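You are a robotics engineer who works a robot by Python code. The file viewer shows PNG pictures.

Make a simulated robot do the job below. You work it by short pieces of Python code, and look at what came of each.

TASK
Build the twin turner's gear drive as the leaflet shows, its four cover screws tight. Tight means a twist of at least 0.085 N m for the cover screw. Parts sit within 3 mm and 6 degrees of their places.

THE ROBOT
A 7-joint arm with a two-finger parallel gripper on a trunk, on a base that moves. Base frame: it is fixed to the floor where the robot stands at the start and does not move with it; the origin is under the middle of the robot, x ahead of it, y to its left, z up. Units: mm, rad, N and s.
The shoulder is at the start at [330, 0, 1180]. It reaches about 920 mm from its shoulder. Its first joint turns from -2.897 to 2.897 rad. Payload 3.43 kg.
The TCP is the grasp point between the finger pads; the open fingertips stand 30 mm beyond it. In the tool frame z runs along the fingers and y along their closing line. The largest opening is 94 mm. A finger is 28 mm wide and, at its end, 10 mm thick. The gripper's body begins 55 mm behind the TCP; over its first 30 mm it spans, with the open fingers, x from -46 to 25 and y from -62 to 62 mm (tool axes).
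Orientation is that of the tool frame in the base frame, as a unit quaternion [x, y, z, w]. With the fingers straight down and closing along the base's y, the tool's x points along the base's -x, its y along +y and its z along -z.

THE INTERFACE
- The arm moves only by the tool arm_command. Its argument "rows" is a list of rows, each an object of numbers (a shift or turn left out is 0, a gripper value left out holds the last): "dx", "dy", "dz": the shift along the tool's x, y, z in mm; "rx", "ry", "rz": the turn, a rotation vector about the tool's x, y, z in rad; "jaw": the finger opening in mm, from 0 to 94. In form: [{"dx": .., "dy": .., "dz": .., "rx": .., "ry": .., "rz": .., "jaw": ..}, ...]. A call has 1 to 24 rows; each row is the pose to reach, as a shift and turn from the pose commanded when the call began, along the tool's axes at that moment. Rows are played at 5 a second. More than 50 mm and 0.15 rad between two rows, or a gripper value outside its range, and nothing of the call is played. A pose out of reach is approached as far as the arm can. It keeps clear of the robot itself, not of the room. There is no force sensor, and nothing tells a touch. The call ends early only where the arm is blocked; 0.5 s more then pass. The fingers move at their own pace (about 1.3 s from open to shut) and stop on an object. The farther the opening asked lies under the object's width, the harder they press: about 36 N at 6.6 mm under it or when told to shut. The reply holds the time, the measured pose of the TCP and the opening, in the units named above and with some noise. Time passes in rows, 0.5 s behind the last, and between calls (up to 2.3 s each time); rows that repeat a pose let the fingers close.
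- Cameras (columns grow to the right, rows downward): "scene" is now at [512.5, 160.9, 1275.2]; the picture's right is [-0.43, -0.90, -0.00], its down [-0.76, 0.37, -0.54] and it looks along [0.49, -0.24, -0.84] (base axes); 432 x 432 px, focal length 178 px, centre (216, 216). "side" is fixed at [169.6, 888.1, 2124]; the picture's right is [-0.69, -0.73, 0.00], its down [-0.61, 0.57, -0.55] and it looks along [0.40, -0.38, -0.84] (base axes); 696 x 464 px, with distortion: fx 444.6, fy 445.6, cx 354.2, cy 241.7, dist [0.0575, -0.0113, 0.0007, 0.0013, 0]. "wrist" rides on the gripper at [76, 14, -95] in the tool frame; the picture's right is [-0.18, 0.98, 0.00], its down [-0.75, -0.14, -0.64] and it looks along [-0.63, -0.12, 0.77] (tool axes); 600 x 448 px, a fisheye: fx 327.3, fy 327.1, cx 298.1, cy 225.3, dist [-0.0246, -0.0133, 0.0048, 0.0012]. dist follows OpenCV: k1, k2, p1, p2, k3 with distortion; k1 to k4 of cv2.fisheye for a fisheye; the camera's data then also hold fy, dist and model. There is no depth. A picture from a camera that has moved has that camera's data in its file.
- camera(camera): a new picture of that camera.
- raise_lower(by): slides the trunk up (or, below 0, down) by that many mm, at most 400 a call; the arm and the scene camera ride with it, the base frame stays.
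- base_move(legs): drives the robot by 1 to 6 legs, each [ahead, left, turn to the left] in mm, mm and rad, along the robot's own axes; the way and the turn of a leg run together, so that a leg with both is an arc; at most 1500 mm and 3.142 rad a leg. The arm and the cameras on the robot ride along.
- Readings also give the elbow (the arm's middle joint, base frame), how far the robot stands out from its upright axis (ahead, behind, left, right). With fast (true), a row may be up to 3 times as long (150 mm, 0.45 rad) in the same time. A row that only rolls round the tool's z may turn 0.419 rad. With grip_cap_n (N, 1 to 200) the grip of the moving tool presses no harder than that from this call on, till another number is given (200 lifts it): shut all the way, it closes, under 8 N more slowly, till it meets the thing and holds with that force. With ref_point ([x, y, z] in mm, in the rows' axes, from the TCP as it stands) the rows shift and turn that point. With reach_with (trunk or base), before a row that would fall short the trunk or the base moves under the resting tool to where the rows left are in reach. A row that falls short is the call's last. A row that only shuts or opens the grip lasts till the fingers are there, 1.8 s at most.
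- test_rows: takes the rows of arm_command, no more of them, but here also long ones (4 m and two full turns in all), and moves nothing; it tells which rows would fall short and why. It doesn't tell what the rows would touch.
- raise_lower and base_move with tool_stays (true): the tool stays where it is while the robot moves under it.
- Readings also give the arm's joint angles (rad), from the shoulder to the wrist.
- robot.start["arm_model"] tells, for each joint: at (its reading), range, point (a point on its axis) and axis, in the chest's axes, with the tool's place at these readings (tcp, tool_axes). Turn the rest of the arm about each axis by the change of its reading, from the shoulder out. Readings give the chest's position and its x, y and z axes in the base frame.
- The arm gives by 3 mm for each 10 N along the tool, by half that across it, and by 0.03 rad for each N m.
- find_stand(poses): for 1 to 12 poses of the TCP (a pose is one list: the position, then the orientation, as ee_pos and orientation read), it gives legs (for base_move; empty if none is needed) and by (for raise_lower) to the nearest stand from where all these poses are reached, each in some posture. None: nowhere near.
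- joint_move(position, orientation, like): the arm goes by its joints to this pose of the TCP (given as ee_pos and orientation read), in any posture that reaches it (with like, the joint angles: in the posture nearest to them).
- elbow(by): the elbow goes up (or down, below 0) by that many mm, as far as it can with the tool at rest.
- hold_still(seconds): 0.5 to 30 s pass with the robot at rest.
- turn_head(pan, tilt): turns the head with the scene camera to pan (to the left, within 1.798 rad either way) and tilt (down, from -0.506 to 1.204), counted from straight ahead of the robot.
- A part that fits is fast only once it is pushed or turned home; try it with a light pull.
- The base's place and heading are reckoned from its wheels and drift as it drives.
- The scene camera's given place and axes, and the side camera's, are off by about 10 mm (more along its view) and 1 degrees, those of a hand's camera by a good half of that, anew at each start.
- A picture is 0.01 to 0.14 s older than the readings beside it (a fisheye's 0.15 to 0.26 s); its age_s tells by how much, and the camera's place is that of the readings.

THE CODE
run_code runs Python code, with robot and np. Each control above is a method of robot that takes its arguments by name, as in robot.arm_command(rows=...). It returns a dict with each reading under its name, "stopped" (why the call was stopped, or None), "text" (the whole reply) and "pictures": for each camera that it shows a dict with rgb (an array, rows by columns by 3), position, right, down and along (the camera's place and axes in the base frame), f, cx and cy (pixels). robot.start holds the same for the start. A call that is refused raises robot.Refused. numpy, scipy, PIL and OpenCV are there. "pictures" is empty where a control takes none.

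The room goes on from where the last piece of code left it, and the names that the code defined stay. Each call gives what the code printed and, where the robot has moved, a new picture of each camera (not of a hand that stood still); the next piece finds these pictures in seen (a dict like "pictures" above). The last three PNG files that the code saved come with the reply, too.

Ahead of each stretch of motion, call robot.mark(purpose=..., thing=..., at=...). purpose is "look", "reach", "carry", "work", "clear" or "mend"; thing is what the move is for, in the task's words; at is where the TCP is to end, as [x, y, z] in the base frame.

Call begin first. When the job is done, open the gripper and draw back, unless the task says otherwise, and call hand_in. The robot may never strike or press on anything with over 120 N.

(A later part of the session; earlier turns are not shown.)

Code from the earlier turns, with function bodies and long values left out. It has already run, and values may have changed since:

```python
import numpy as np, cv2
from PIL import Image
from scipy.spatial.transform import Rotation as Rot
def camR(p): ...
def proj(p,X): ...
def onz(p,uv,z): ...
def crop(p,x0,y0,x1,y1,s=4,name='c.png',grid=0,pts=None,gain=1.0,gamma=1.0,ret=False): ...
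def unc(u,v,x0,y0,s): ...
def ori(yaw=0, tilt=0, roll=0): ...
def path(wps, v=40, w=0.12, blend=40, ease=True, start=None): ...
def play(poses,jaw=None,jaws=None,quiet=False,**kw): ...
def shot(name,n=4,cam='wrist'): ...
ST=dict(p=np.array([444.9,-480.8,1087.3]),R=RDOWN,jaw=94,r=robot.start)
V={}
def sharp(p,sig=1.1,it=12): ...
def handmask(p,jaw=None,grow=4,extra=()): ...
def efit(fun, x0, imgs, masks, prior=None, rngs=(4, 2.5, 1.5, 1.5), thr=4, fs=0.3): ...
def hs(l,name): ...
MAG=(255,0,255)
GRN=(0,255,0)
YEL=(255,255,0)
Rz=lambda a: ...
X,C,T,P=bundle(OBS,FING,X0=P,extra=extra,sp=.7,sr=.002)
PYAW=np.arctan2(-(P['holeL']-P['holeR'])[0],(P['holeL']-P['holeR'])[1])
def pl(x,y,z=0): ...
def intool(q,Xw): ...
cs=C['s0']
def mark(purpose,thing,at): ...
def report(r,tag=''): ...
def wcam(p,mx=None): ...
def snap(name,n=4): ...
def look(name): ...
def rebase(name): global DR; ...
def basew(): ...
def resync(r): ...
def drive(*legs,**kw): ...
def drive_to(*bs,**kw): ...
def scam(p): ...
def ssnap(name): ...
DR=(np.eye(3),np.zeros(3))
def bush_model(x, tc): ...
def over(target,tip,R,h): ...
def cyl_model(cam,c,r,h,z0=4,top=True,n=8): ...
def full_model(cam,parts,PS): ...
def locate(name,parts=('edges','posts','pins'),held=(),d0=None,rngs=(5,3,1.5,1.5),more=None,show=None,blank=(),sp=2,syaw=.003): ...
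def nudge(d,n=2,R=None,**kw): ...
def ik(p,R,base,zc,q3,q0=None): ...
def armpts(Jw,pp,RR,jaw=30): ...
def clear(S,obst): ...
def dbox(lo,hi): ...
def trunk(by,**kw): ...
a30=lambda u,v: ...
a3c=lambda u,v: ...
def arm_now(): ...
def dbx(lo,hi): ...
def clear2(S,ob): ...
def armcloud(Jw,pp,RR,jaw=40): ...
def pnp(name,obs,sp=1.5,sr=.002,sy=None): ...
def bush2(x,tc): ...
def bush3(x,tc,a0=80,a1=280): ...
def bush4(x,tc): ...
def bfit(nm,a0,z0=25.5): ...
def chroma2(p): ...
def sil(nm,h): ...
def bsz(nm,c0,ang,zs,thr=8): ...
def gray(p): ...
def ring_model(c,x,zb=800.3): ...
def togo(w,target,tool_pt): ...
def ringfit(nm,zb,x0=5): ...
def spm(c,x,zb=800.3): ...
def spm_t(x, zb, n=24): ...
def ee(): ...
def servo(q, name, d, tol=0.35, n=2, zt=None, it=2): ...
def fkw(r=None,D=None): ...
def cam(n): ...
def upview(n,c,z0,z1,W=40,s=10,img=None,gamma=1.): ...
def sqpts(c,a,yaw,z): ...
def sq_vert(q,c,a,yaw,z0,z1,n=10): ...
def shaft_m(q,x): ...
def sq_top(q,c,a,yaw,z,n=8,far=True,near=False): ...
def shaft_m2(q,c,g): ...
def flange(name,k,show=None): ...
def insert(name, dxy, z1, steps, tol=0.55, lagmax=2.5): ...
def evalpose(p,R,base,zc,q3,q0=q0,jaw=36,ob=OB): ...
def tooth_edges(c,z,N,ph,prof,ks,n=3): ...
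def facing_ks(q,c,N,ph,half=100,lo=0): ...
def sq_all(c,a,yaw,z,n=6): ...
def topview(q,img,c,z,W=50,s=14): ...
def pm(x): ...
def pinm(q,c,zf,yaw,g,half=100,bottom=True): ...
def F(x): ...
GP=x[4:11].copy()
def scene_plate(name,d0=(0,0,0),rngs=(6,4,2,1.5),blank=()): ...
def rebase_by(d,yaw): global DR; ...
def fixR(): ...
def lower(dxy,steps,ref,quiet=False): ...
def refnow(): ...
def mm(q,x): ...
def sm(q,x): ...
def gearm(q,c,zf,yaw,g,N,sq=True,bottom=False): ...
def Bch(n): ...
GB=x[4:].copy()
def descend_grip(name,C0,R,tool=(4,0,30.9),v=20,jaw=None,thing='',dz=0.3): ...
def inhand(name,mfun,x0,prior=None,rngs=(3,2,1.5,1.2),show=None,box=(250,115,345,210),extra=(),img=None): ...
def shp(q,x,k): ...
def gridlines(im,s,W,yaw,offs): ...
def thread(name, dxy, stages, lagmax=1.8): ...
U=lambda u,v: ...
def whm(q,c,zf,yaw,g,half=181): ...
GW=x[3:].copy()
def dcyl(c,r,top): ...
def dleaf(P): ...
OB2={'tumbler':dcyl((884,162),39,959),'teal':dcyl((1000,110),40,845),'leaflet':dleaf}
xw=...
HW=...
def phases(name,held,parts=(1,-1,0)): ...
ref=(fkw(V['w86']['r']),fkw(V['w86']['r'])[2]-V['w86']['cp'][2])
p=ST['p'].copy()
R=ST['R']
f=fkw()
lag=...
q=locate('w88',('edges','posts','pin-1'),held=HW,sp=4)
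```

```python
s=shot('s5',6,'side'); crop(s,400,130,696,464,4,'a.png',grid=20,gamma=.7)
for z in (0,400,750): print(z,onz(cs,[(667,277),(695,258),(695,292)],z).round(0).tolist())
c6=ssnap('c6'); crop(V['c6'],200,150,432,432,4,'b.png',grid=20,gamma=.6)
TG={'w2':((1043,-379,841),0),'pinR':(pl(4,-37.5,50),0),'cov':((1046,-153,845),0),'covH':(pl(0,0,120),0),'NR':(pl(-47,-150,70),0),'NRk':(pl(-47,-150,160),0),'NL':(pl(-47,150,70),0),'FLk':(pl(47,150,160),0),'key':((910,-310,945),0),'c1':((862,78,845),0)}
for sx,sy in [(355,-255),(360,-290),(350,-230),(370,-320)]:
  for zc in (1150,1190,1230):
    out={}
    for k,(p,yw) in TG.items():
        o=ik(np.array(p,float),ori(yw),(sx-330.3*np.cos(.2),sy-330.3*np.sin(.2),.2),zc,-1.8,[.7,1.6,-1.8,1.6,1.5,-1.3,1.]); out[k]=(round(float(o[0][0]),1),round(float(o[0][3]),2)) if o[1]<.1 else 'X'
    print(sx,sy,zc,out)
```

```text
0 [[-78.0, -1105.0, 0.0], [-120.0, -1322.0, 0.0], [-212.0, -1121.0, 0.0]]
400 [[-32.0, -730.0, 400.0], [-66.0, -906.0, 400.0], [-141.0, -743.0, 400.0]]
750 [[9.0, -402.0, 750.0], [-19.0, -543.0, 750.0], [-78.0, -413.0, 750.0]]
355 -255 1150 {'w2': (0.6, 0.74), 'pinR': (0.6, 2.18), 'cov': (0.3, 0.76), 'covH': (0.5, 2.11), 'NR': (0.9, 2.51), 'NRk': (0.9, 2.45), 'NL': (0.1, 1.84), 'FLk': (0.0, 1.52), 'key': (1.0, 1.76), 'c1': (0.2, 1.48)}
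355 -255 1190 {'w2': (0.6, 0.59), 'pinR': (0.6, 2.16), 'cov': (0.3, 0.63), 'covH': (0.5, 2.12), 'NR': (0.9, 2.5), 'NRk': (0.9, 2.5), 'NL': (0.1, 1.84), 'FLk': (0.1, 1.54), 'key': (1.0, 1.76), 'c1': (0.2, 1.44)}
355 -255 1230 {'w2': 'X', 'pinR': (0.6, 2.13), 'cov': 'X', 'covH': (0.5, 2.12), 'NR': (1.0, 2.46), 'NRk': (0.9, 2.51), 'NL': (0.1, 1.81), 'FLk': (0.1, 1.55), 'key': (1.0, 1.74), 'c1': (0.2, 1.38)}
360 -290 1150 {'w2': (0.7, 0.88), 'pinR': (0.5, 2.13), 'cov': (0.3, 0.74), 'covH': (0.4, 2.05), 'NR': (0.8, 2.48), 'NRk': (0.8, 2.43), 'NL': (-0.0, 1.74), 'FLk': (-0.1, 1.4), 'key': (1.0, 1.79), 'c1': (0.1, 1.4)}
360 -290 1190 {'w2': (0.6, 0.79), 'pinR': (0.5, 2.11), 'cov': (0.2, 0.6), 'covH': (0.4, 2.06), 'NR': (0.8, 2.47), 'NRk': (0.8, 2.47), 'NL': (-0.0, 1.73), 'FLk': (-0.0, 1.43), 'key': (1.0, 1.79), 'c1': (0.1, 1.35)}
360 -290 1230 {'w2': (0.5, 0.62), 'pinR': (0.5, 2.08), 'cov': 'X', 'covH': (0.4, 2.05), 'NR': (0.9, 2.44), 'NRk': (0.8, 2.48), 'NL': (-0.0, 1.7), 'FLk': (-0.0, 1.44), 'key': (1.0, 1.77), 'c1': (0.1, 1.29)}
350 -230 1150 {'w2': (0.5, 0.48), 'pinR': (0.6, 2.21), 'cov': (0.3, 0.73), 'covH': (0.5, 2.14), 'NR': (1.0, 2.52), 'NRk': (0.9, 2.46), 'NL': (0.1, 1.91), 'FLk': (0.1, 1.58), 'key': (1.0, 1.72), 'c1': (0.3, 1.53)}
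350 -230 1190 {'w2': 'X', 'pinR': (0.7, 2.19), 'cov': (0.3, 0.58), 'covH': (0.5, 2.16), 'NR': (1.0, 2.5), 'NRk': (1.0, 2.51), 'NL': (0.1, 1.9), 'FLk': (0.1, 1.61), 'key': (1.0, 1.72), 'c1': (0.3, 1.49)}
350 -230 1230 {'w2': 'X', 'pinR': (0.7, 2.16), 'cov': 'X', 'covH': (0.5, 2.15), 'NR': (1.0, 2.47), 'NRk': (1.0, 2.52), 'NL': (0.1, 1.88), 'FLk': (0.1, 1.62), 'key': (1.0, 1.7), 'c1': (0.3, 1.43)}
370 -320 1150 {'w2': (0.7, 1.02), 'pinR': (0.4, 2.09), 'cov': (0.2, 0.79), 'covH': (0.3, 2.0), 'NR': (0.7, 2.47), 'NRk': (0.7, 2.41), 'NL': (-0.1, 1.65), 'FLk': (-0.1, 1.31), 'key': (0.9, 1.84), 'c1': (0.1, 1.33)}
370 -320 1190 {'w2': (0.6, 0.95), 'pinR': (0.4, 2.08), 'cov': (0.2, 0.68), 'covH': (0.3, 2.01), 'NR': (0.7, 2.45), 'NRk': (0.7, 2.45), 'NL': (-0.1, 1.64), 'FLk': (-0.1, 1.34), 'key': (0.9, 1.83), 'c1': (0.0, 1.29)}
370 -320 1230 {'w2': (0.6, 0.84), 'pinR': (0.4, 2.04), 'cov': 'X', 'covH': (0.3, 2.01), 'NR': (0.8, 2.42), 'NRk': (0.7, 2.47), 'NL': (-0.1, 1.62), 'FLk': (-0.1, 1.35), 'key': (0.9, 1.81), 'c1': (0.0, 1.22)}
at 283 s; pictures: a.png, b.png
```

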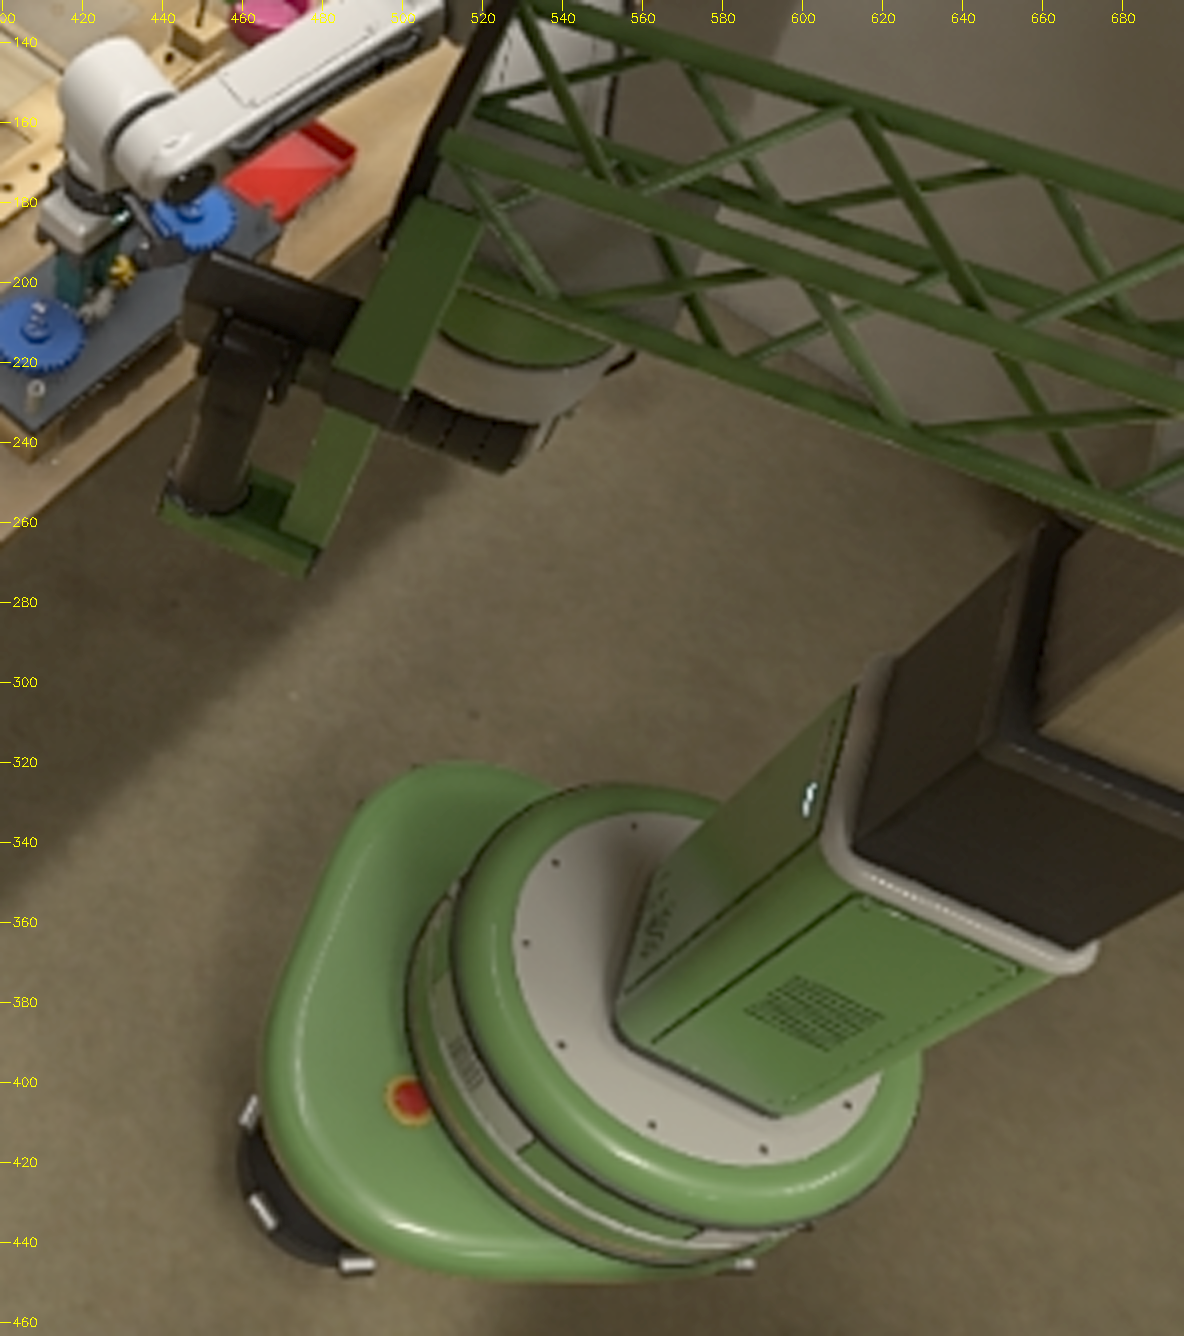

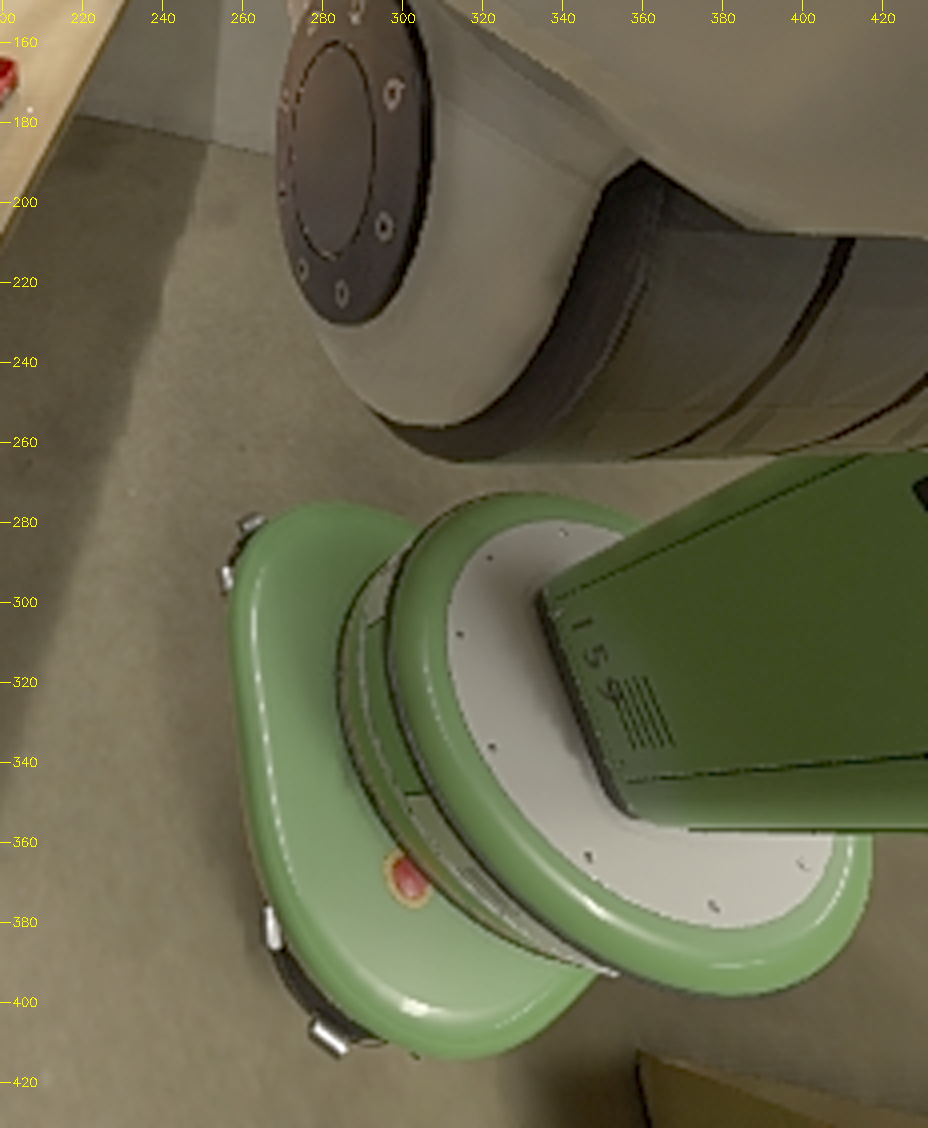

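```python
def floormap(q,img,mask=None,x0=-1000,x1=700,y0=-1300,y1=400,s=.3):
    xs=x1-(np.arange(int((x1-x0)*s))+.5)/s; ys=y1-(np.arange(int((y1-y0)*s))+.5)/s; Y,X=np.meshgrid(ys,xs)
    P=np.stack([X,Y,0*X],-1).reshape(-1,3); uv=proj(q,P); fr=((P-np.array(q['position']))@camR(q)[2])>(-200 if q.get('model')=='fisheye' else 50); uv[~fr]=-10
    uv=uv.reshape(*X.shape,2).astype(np.float32); im=cv2.remap(img,uv[...,0],uv[...,1],cv2.INTER_LINEAR); im=np.clip(255*(im/255.)**.7,0,255).astype(np.uint8)
    for x in range(-1000,701,500): cv2.line(im,(0,int((x1-x)*s)),(im.shape[1],int((x1-x)*s)),YEL,1)
    for y in range(-1000,401,500): cv2.line(im,(int((y1-y)*s),0),(int((y1-y)*s),im.shape[0]),YEL,1)
    for bb,col in (((82,3,.32),GRN),((45,-375,.2),MAG)):
        R_=Rz(bb[2]); pts=np.array([np.array(bb[:2])+(R_@[a,c,0])[:2] for a,c in((330,280),(330,-280),(-450,-200),(-450,200))])
        cv2.polylines(im,[np.c_[(y1-pts[:,1])*s,(x1-pts[:,0])*s].astype(np.int32)],True,col,1)
    return im
l=[floormap(cs,V['s5']['rgb']),floormap(wcam(V['w30']),V['w30']['rgb']),floormap(scam(V['c2']),V['c2']['rgb']),floormap(scam(V['c3']),V['c3']['rgb']),floormap(scam(V['c5']),V['c5']['rgb']),floormap(wcam(V['w0']),V['w0']['rgb'])]
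Image.fromarray(np.vstack([np.hstack(l[:3]),np.hstack(l[3:])])).save('a.png')
print(robot.start['text'][:1500])
```

```text
time: 0.0
ee_pos: [444.9, -481.0, 1086.6]
orientation: [-0.001, 1.0, 0.001, 0.0]
grip_width: 94.1
joint angles: [2.115, 1.45, -1.143, 1.974, 1.627, -2.011, -0.154]
elbow: [165.1, -334.3, 1149.5]
trunk travel left (down, up): [-375.0, 235.0]
robot x, y, heading: [1.9, 1.6, -0.0]
stands out: [552.0, 450.0, 290.0, 543.0]
chest position: [330.1, -1.2, 1179.2]
chest axes: [[1.0, 0.0, -0.0001], [0.0, 1.0, 0.0001], [0.0001, -0.0001, 1.0]]
head pan, tilt: [-0.45, 0.997]
at 283 s; pictures: a.png
```

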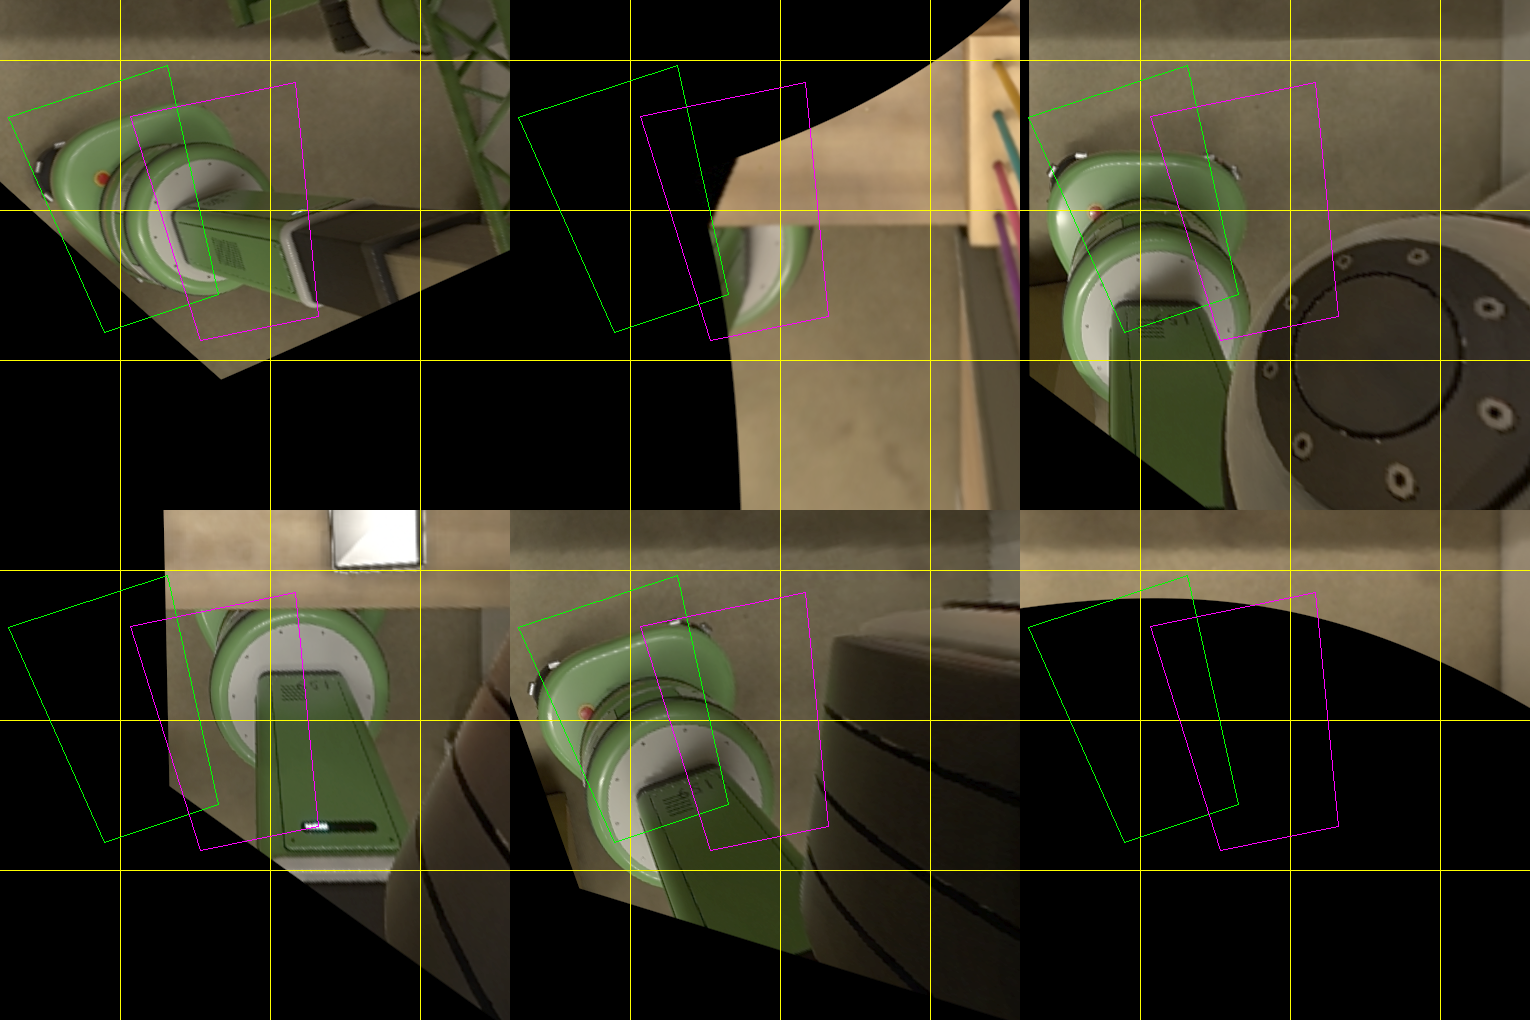

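```python
c3=scam(V['c3']); im=sharp(V['c3'])
def tv(q,img,c,z,W,s):
    a=topview(q,img,c,z,W,s); n=a.shape[0]
    for k in range(-10,11):
        X=round(c[0]/50)*50+k*50; Y=round(c[1]/50)*50+k*50; i=int(n/2-(X-c[0])*s); j=int(n/2-(Y-c[1])*s)
        if 0<i<n: cv2.line(a,(0,i),(10,i),YEL,1); cv2.putText(a,str(X),(12,i+4),0,.4,YEL,1)
        if 0<j<n: cv2.line(a,(j,0),(j,10),YEL,1); cv2.putText(a,str(Y),(j-14,22),0,.4,YEL,1)
    return a
hs([tv(c3,im,(960,-430),810,400,2),tv(c3,im,(960,-430),958,400,2)],'a.png')
hs([tv(c3,im,(1039,-379),809.6,80,8),tv(wcam(V['w65']),sharp(V['w65']),(1039,-379),809.6,80,8),tv(wcam(V['w59']),sharp(V['w59']),(1039,-379),809.6,80,8)],'b.png')
```

```text
at 283 s; pictures: a.png, b.png
```

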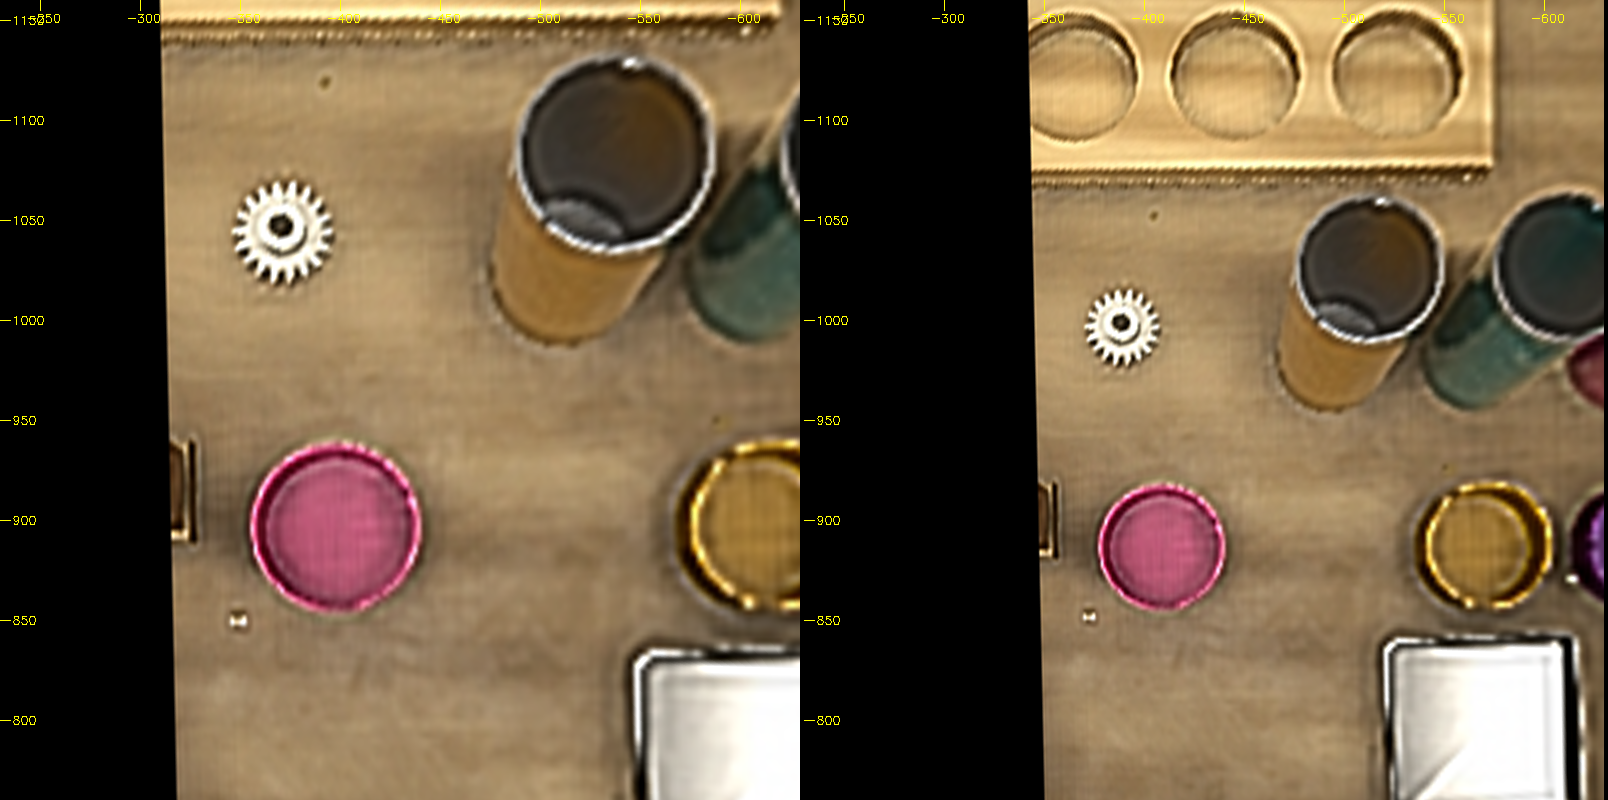

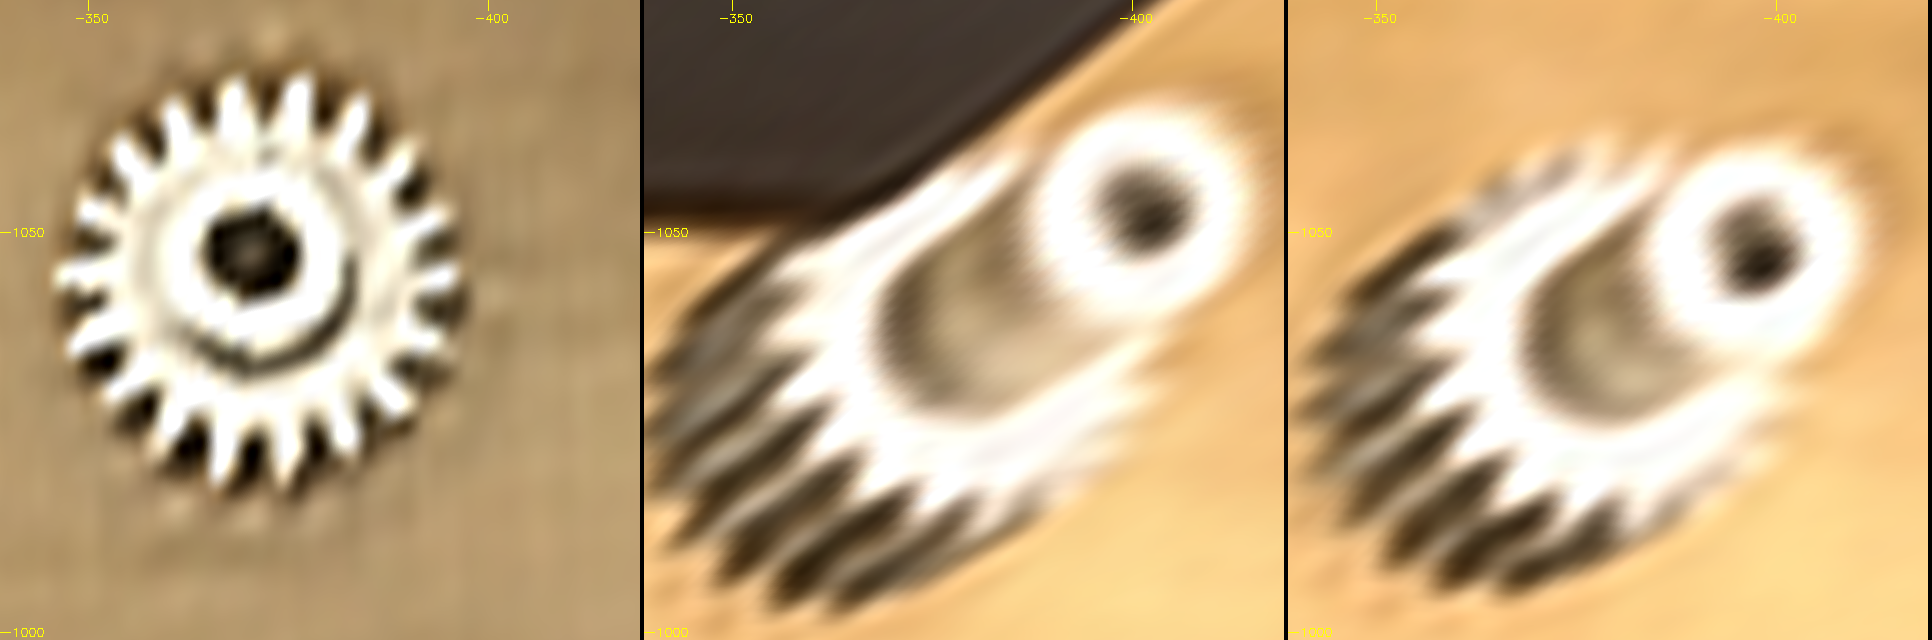

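```python
p=ST['p'].copy(); R=ST['R']
mark('clear','white gear',p+[0,0,75])
play([(p+[0,0,3.5],R),(p+[0,0,5.5],R)],jaw=26.5,quiet=True); print(ST['r']['grip_width'])
ps=path([(p+[0,0,40],None),(p+[0,0,88],None)],blend=0); js=[None]*len(ps); js[2]=35
r=play(ps,jaws=js); snap('w89')
Rg=ori(29); WC=np.array([1038,-380,809.6]); tg=over(WC,(4,0,30.9),Rg,0); mark('reach','white gear',tg)
r=drive_to((44,-356,.2)); print(r['chest position'])
c7=ssnap('c7'); crop(sharp(V['c7']),0,100,260,432,4,'a.png',grid=20)
crop(sharp(V['w89']),0,0,560,260,3,'b.png',grid=20)
```

```text
26.9
 t 285.6 ee [742.59  49.89 995.5 ] ee-cmd [-2.92 -0.19  1.97] rot [0.002, -0.004, -0.003] jaw 34.7 q [1.57, 1.88, -1.56, 2.5, 1.76, -1.32, 1.25] 
 t 288.6 ee [ 708.01 -389.19  994.7 ] ee-cmd [-3.16 -1.06  1.17] rot [0.006, -0.003, -0.0] jaw 34.7 q [1.57, 1.88, -1.56, 2.5, 1.76, -1.32, 1.25] 
   base [  43.98 -353.88    0.2 ]
[386.2, -279.3, 1158.9]
at 289 s; pictures: scene, wrist, side, a.png, b.png
```

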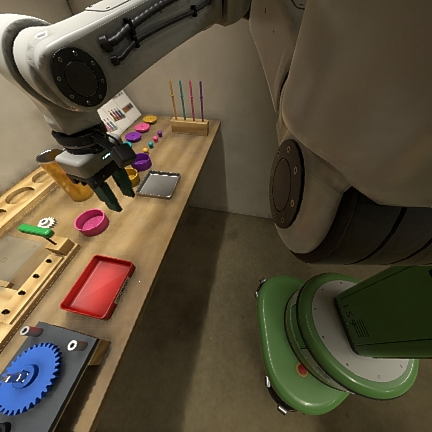

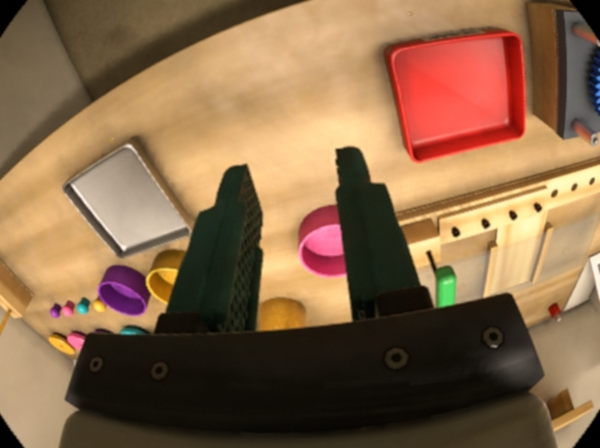

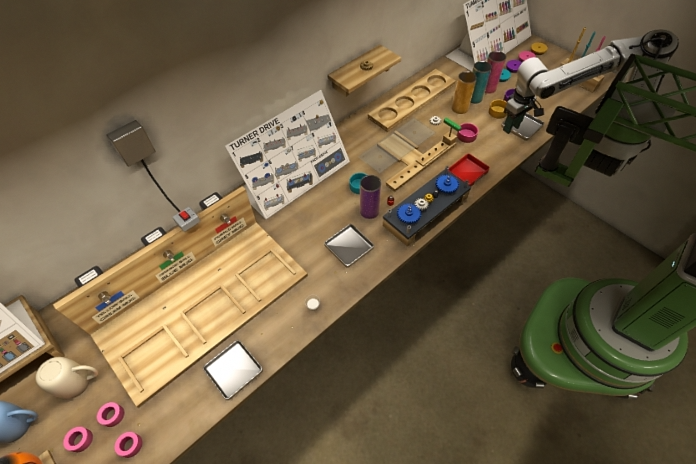

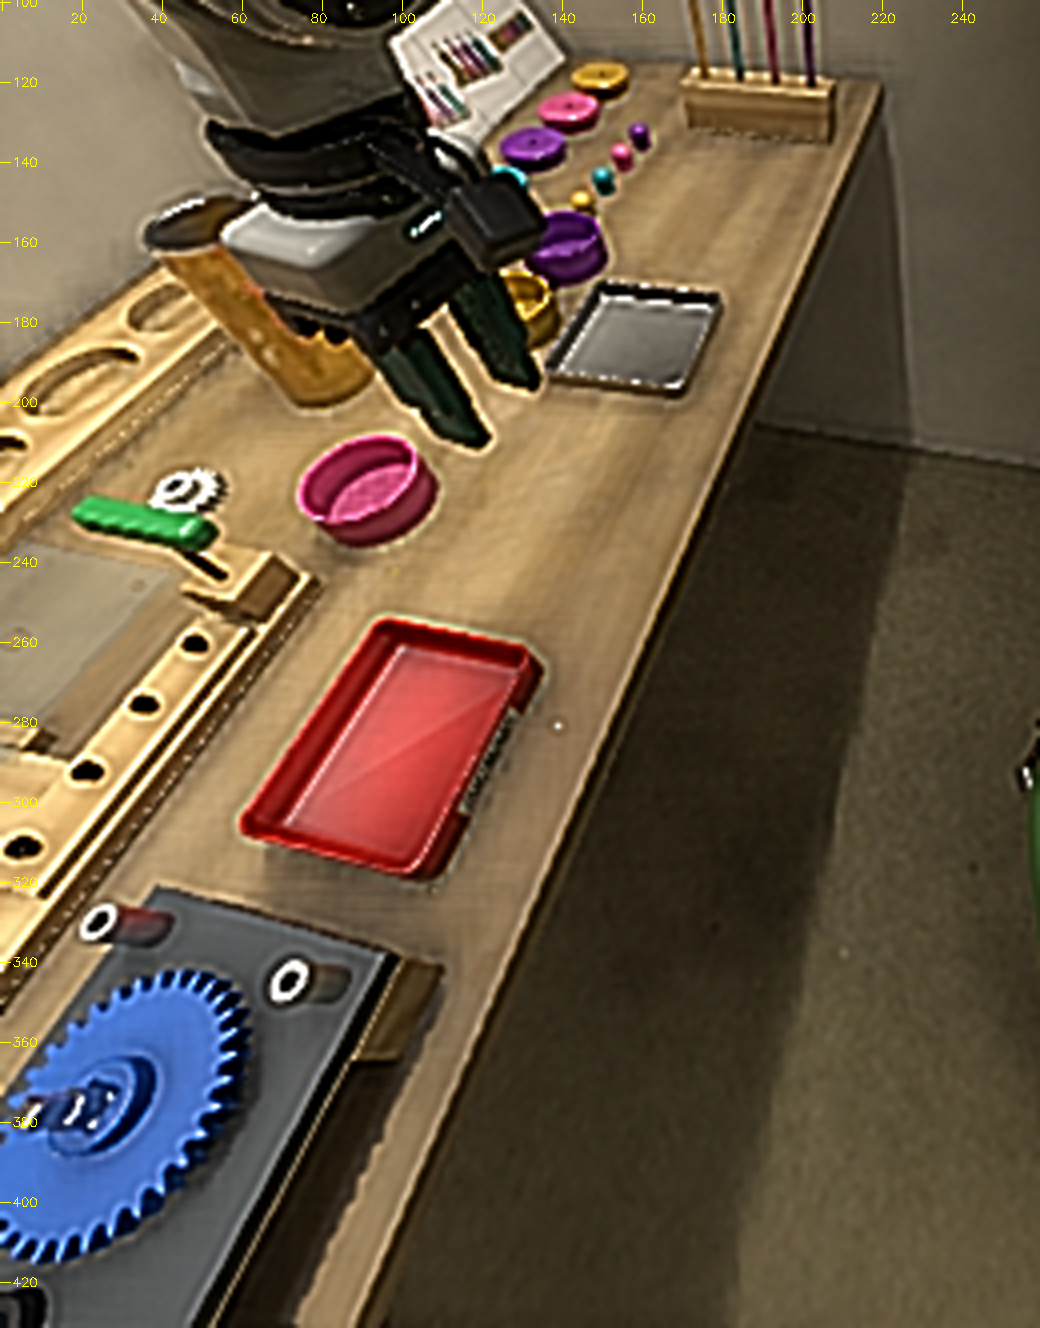

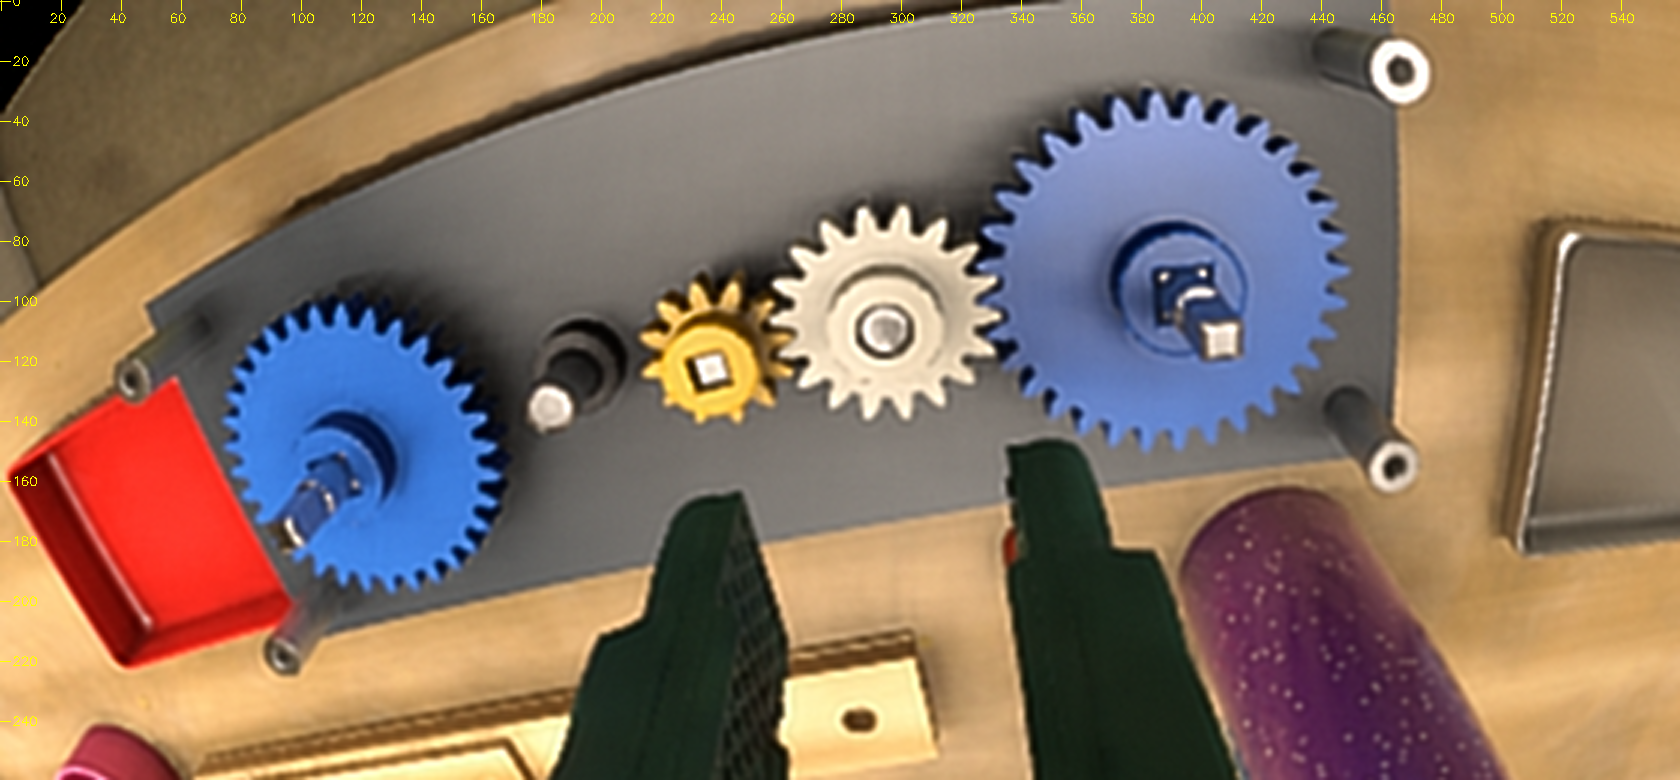

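```python
U=lambda u,v: unc(u,v,0,100,4)
ds=[]
for nm,uv,X in [('NR',U(290,981),pl(-47,-149.9,32.3)),('FR',U(99,921),pl(47,-149.9,32.3)),('gear',U(175,490),np.array([1038,-380,819.6]))]: d=onz(c7,uv,X[2])-X; print(nm,d); ds.append(d[:2])
dd=np.mean(ds[:2],0)-[0.5,3.3]; print(dd)
if np.linalg.norm(dd)<15:
    rebase_by(dd,0); b=basew(); zc=ST['r']['chest position'][2]
    OB2.update(ytumb=dcyl((1020,-525),40,960),pink=dcyl((888,-405),40,845),key=dbx((862,-322,800),(958,-298,927)))
    off=fkw()-ST['p']; t=tg-off
    wps=[((950,-392,975),ori(18)),(t+[0,0,85],Rg),(t+[0,0,34],Rg)]; ps=path(wps,blend=40,w=.14)
    cl=[evalpose(pp_,RR_,b,zc,-1.8,q0=[.8,1.6,-1.8,1.6,1.6,-1.3,.3],ob=OB2)[2] for pp_,RR_ in ps]; print({k:min(c[k] for c in cl) for k in ('ytumb','pink','key')})
    r=play(ps)
    q=look('w90'); print(fkw(),q['tp'])
    crop(sharp(V['w90']),200,40,400,220,6,'a.png',grid=10)
```

```text
NR [-2.81  4.8   0.  ]
FR [-1.52  4.96  0.  ]
gear [-2.18  8.    0.  ]
[-2.67  1.58]
base [  46.64 -355.46    0.2 ]
{'ytumb': (54, 'body'), 'pink': (91, 'finger'), 'key': (38, 'finger')}
 t 292.3 ee [1042.8  -378.21  875.7 ] ee-cmd [-1.69  0.96  2.46] rot [0.006, -0.009, 0.001] jaw 34.7 q [0.73, 1.52, -1.75, 1.04, 1.62, -1.38, 0.0] 
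 t 292.8 ee [1042.8  -378.11  875.7 ] ee-cmd [-1.68  1.06  2.46] rot [0.006, -0.009, 0.001] jaw 34.7 q [0.73, 1.52, -1.75, 1.04, 1.62, -1.38, 0.0] 
[1042.71 -379.02  876.84] [1042.58 -378.55  875.63]
at 293 s; pictures: scene, wrist, side, a.png
```

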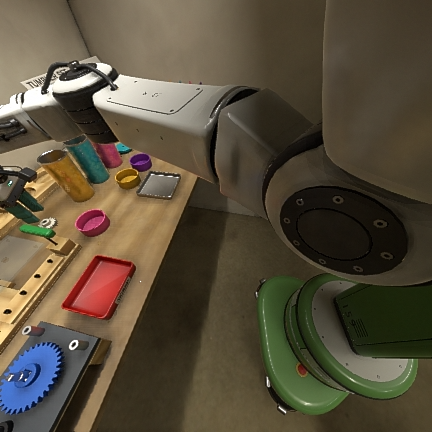

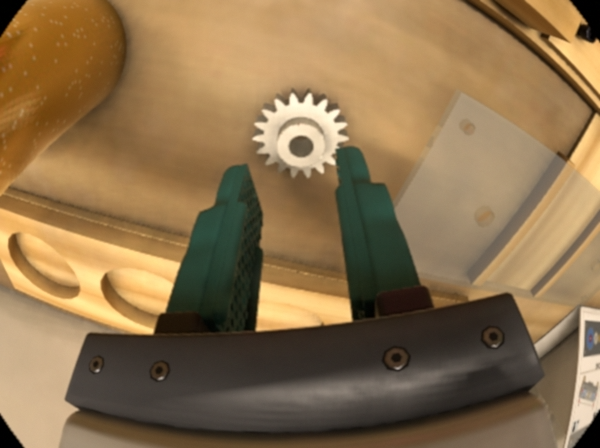

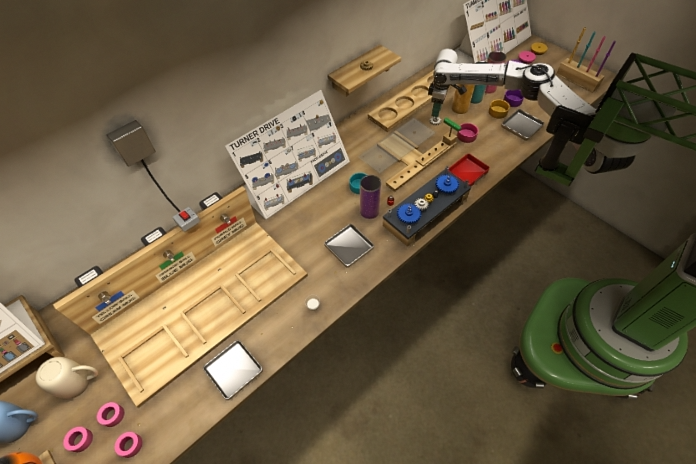

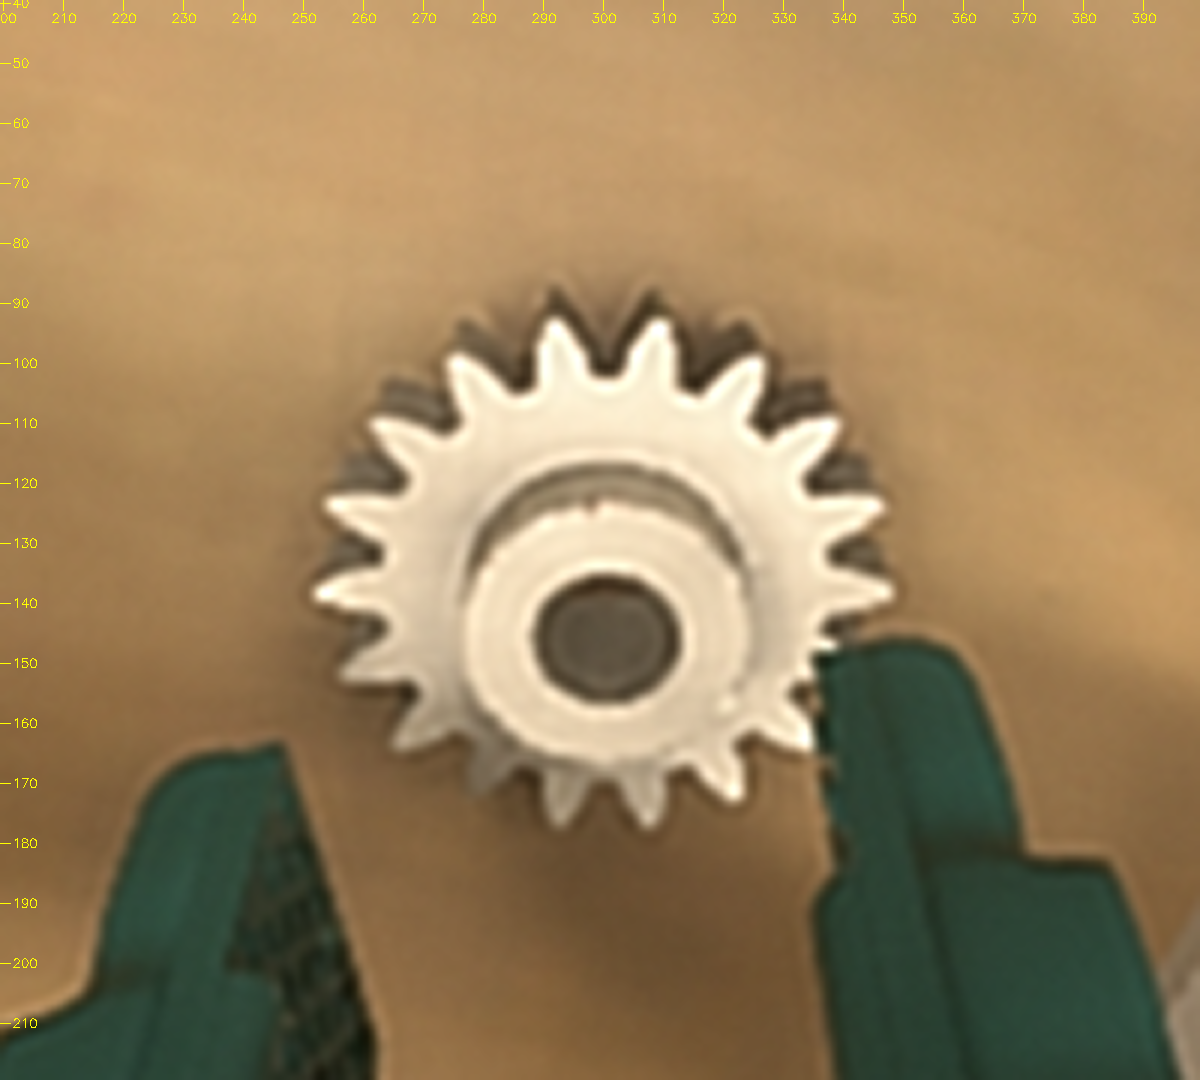

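```python
x,info=efit(lambda x:[(q,*whm(q,x[:2],x[2],x[3],GW))],[*onz(q,(301,146),819.6)[:2],809.6,np.radians(9)],[Bch('w90')],[handmask(V['w90'],grow=2)],rngs=(4,3,2,1.5,1.2)); print(x,np.degrees(x[3]),info['med'],intool(q,x[:3])); XW2=x
def fixR(k=1.):
    Rm_=Rot.from_matrix(DR[0])*Rot.from_quat(ST['r']['orientation']); e=(Rm_*ST['R'].inv()).as_rotvec(); ST['R']=Rot.from_rotvec(e*k)*ST['R']; return e.round(4).tolist()
print(fixR(.9))
r=descend_grip('w90',XW2[:3],ori(np.degrees(XW2[3])+20),thing='white gear')
snap('w91')
xw=inhand('w91',lambda tu,x:whm(tu,x[:2],x[2],x[3],GW),[-4,0,-31.2,0],img=Bch('w91'),rngs=(4,3,2,1.5,1.2),show='b.png',box=(225,100,365,230))
```

```text
[1038.72 -377.78  808.35    0.15] 8.338427799148361 [0.11] [ 3.66  2.59 67.25]
[0.0062, -0.0088, 0.0012]
left [-0.79 -1.   -1.09]
 t 294.8 ee [1041.73 -377.36  841.  ] ee-cmd [-1.74 -0.01  2.44] rot [-0.007, 0.005, 0.0] jaw 21.3 q [0.7, 1.47, -1.76, 0.98, 1.58, -1.36, -0.0] 
left [ 0.21  0.31 -1.18]
w91 in hand: tool xyz [ 2.73  1.01 32.72] yaw -0.06 [] [99] [0.15] sd [0.13 0.03 0.23 0.  ]
at 295 s; pictures: scene, wrist, side, b.png
```

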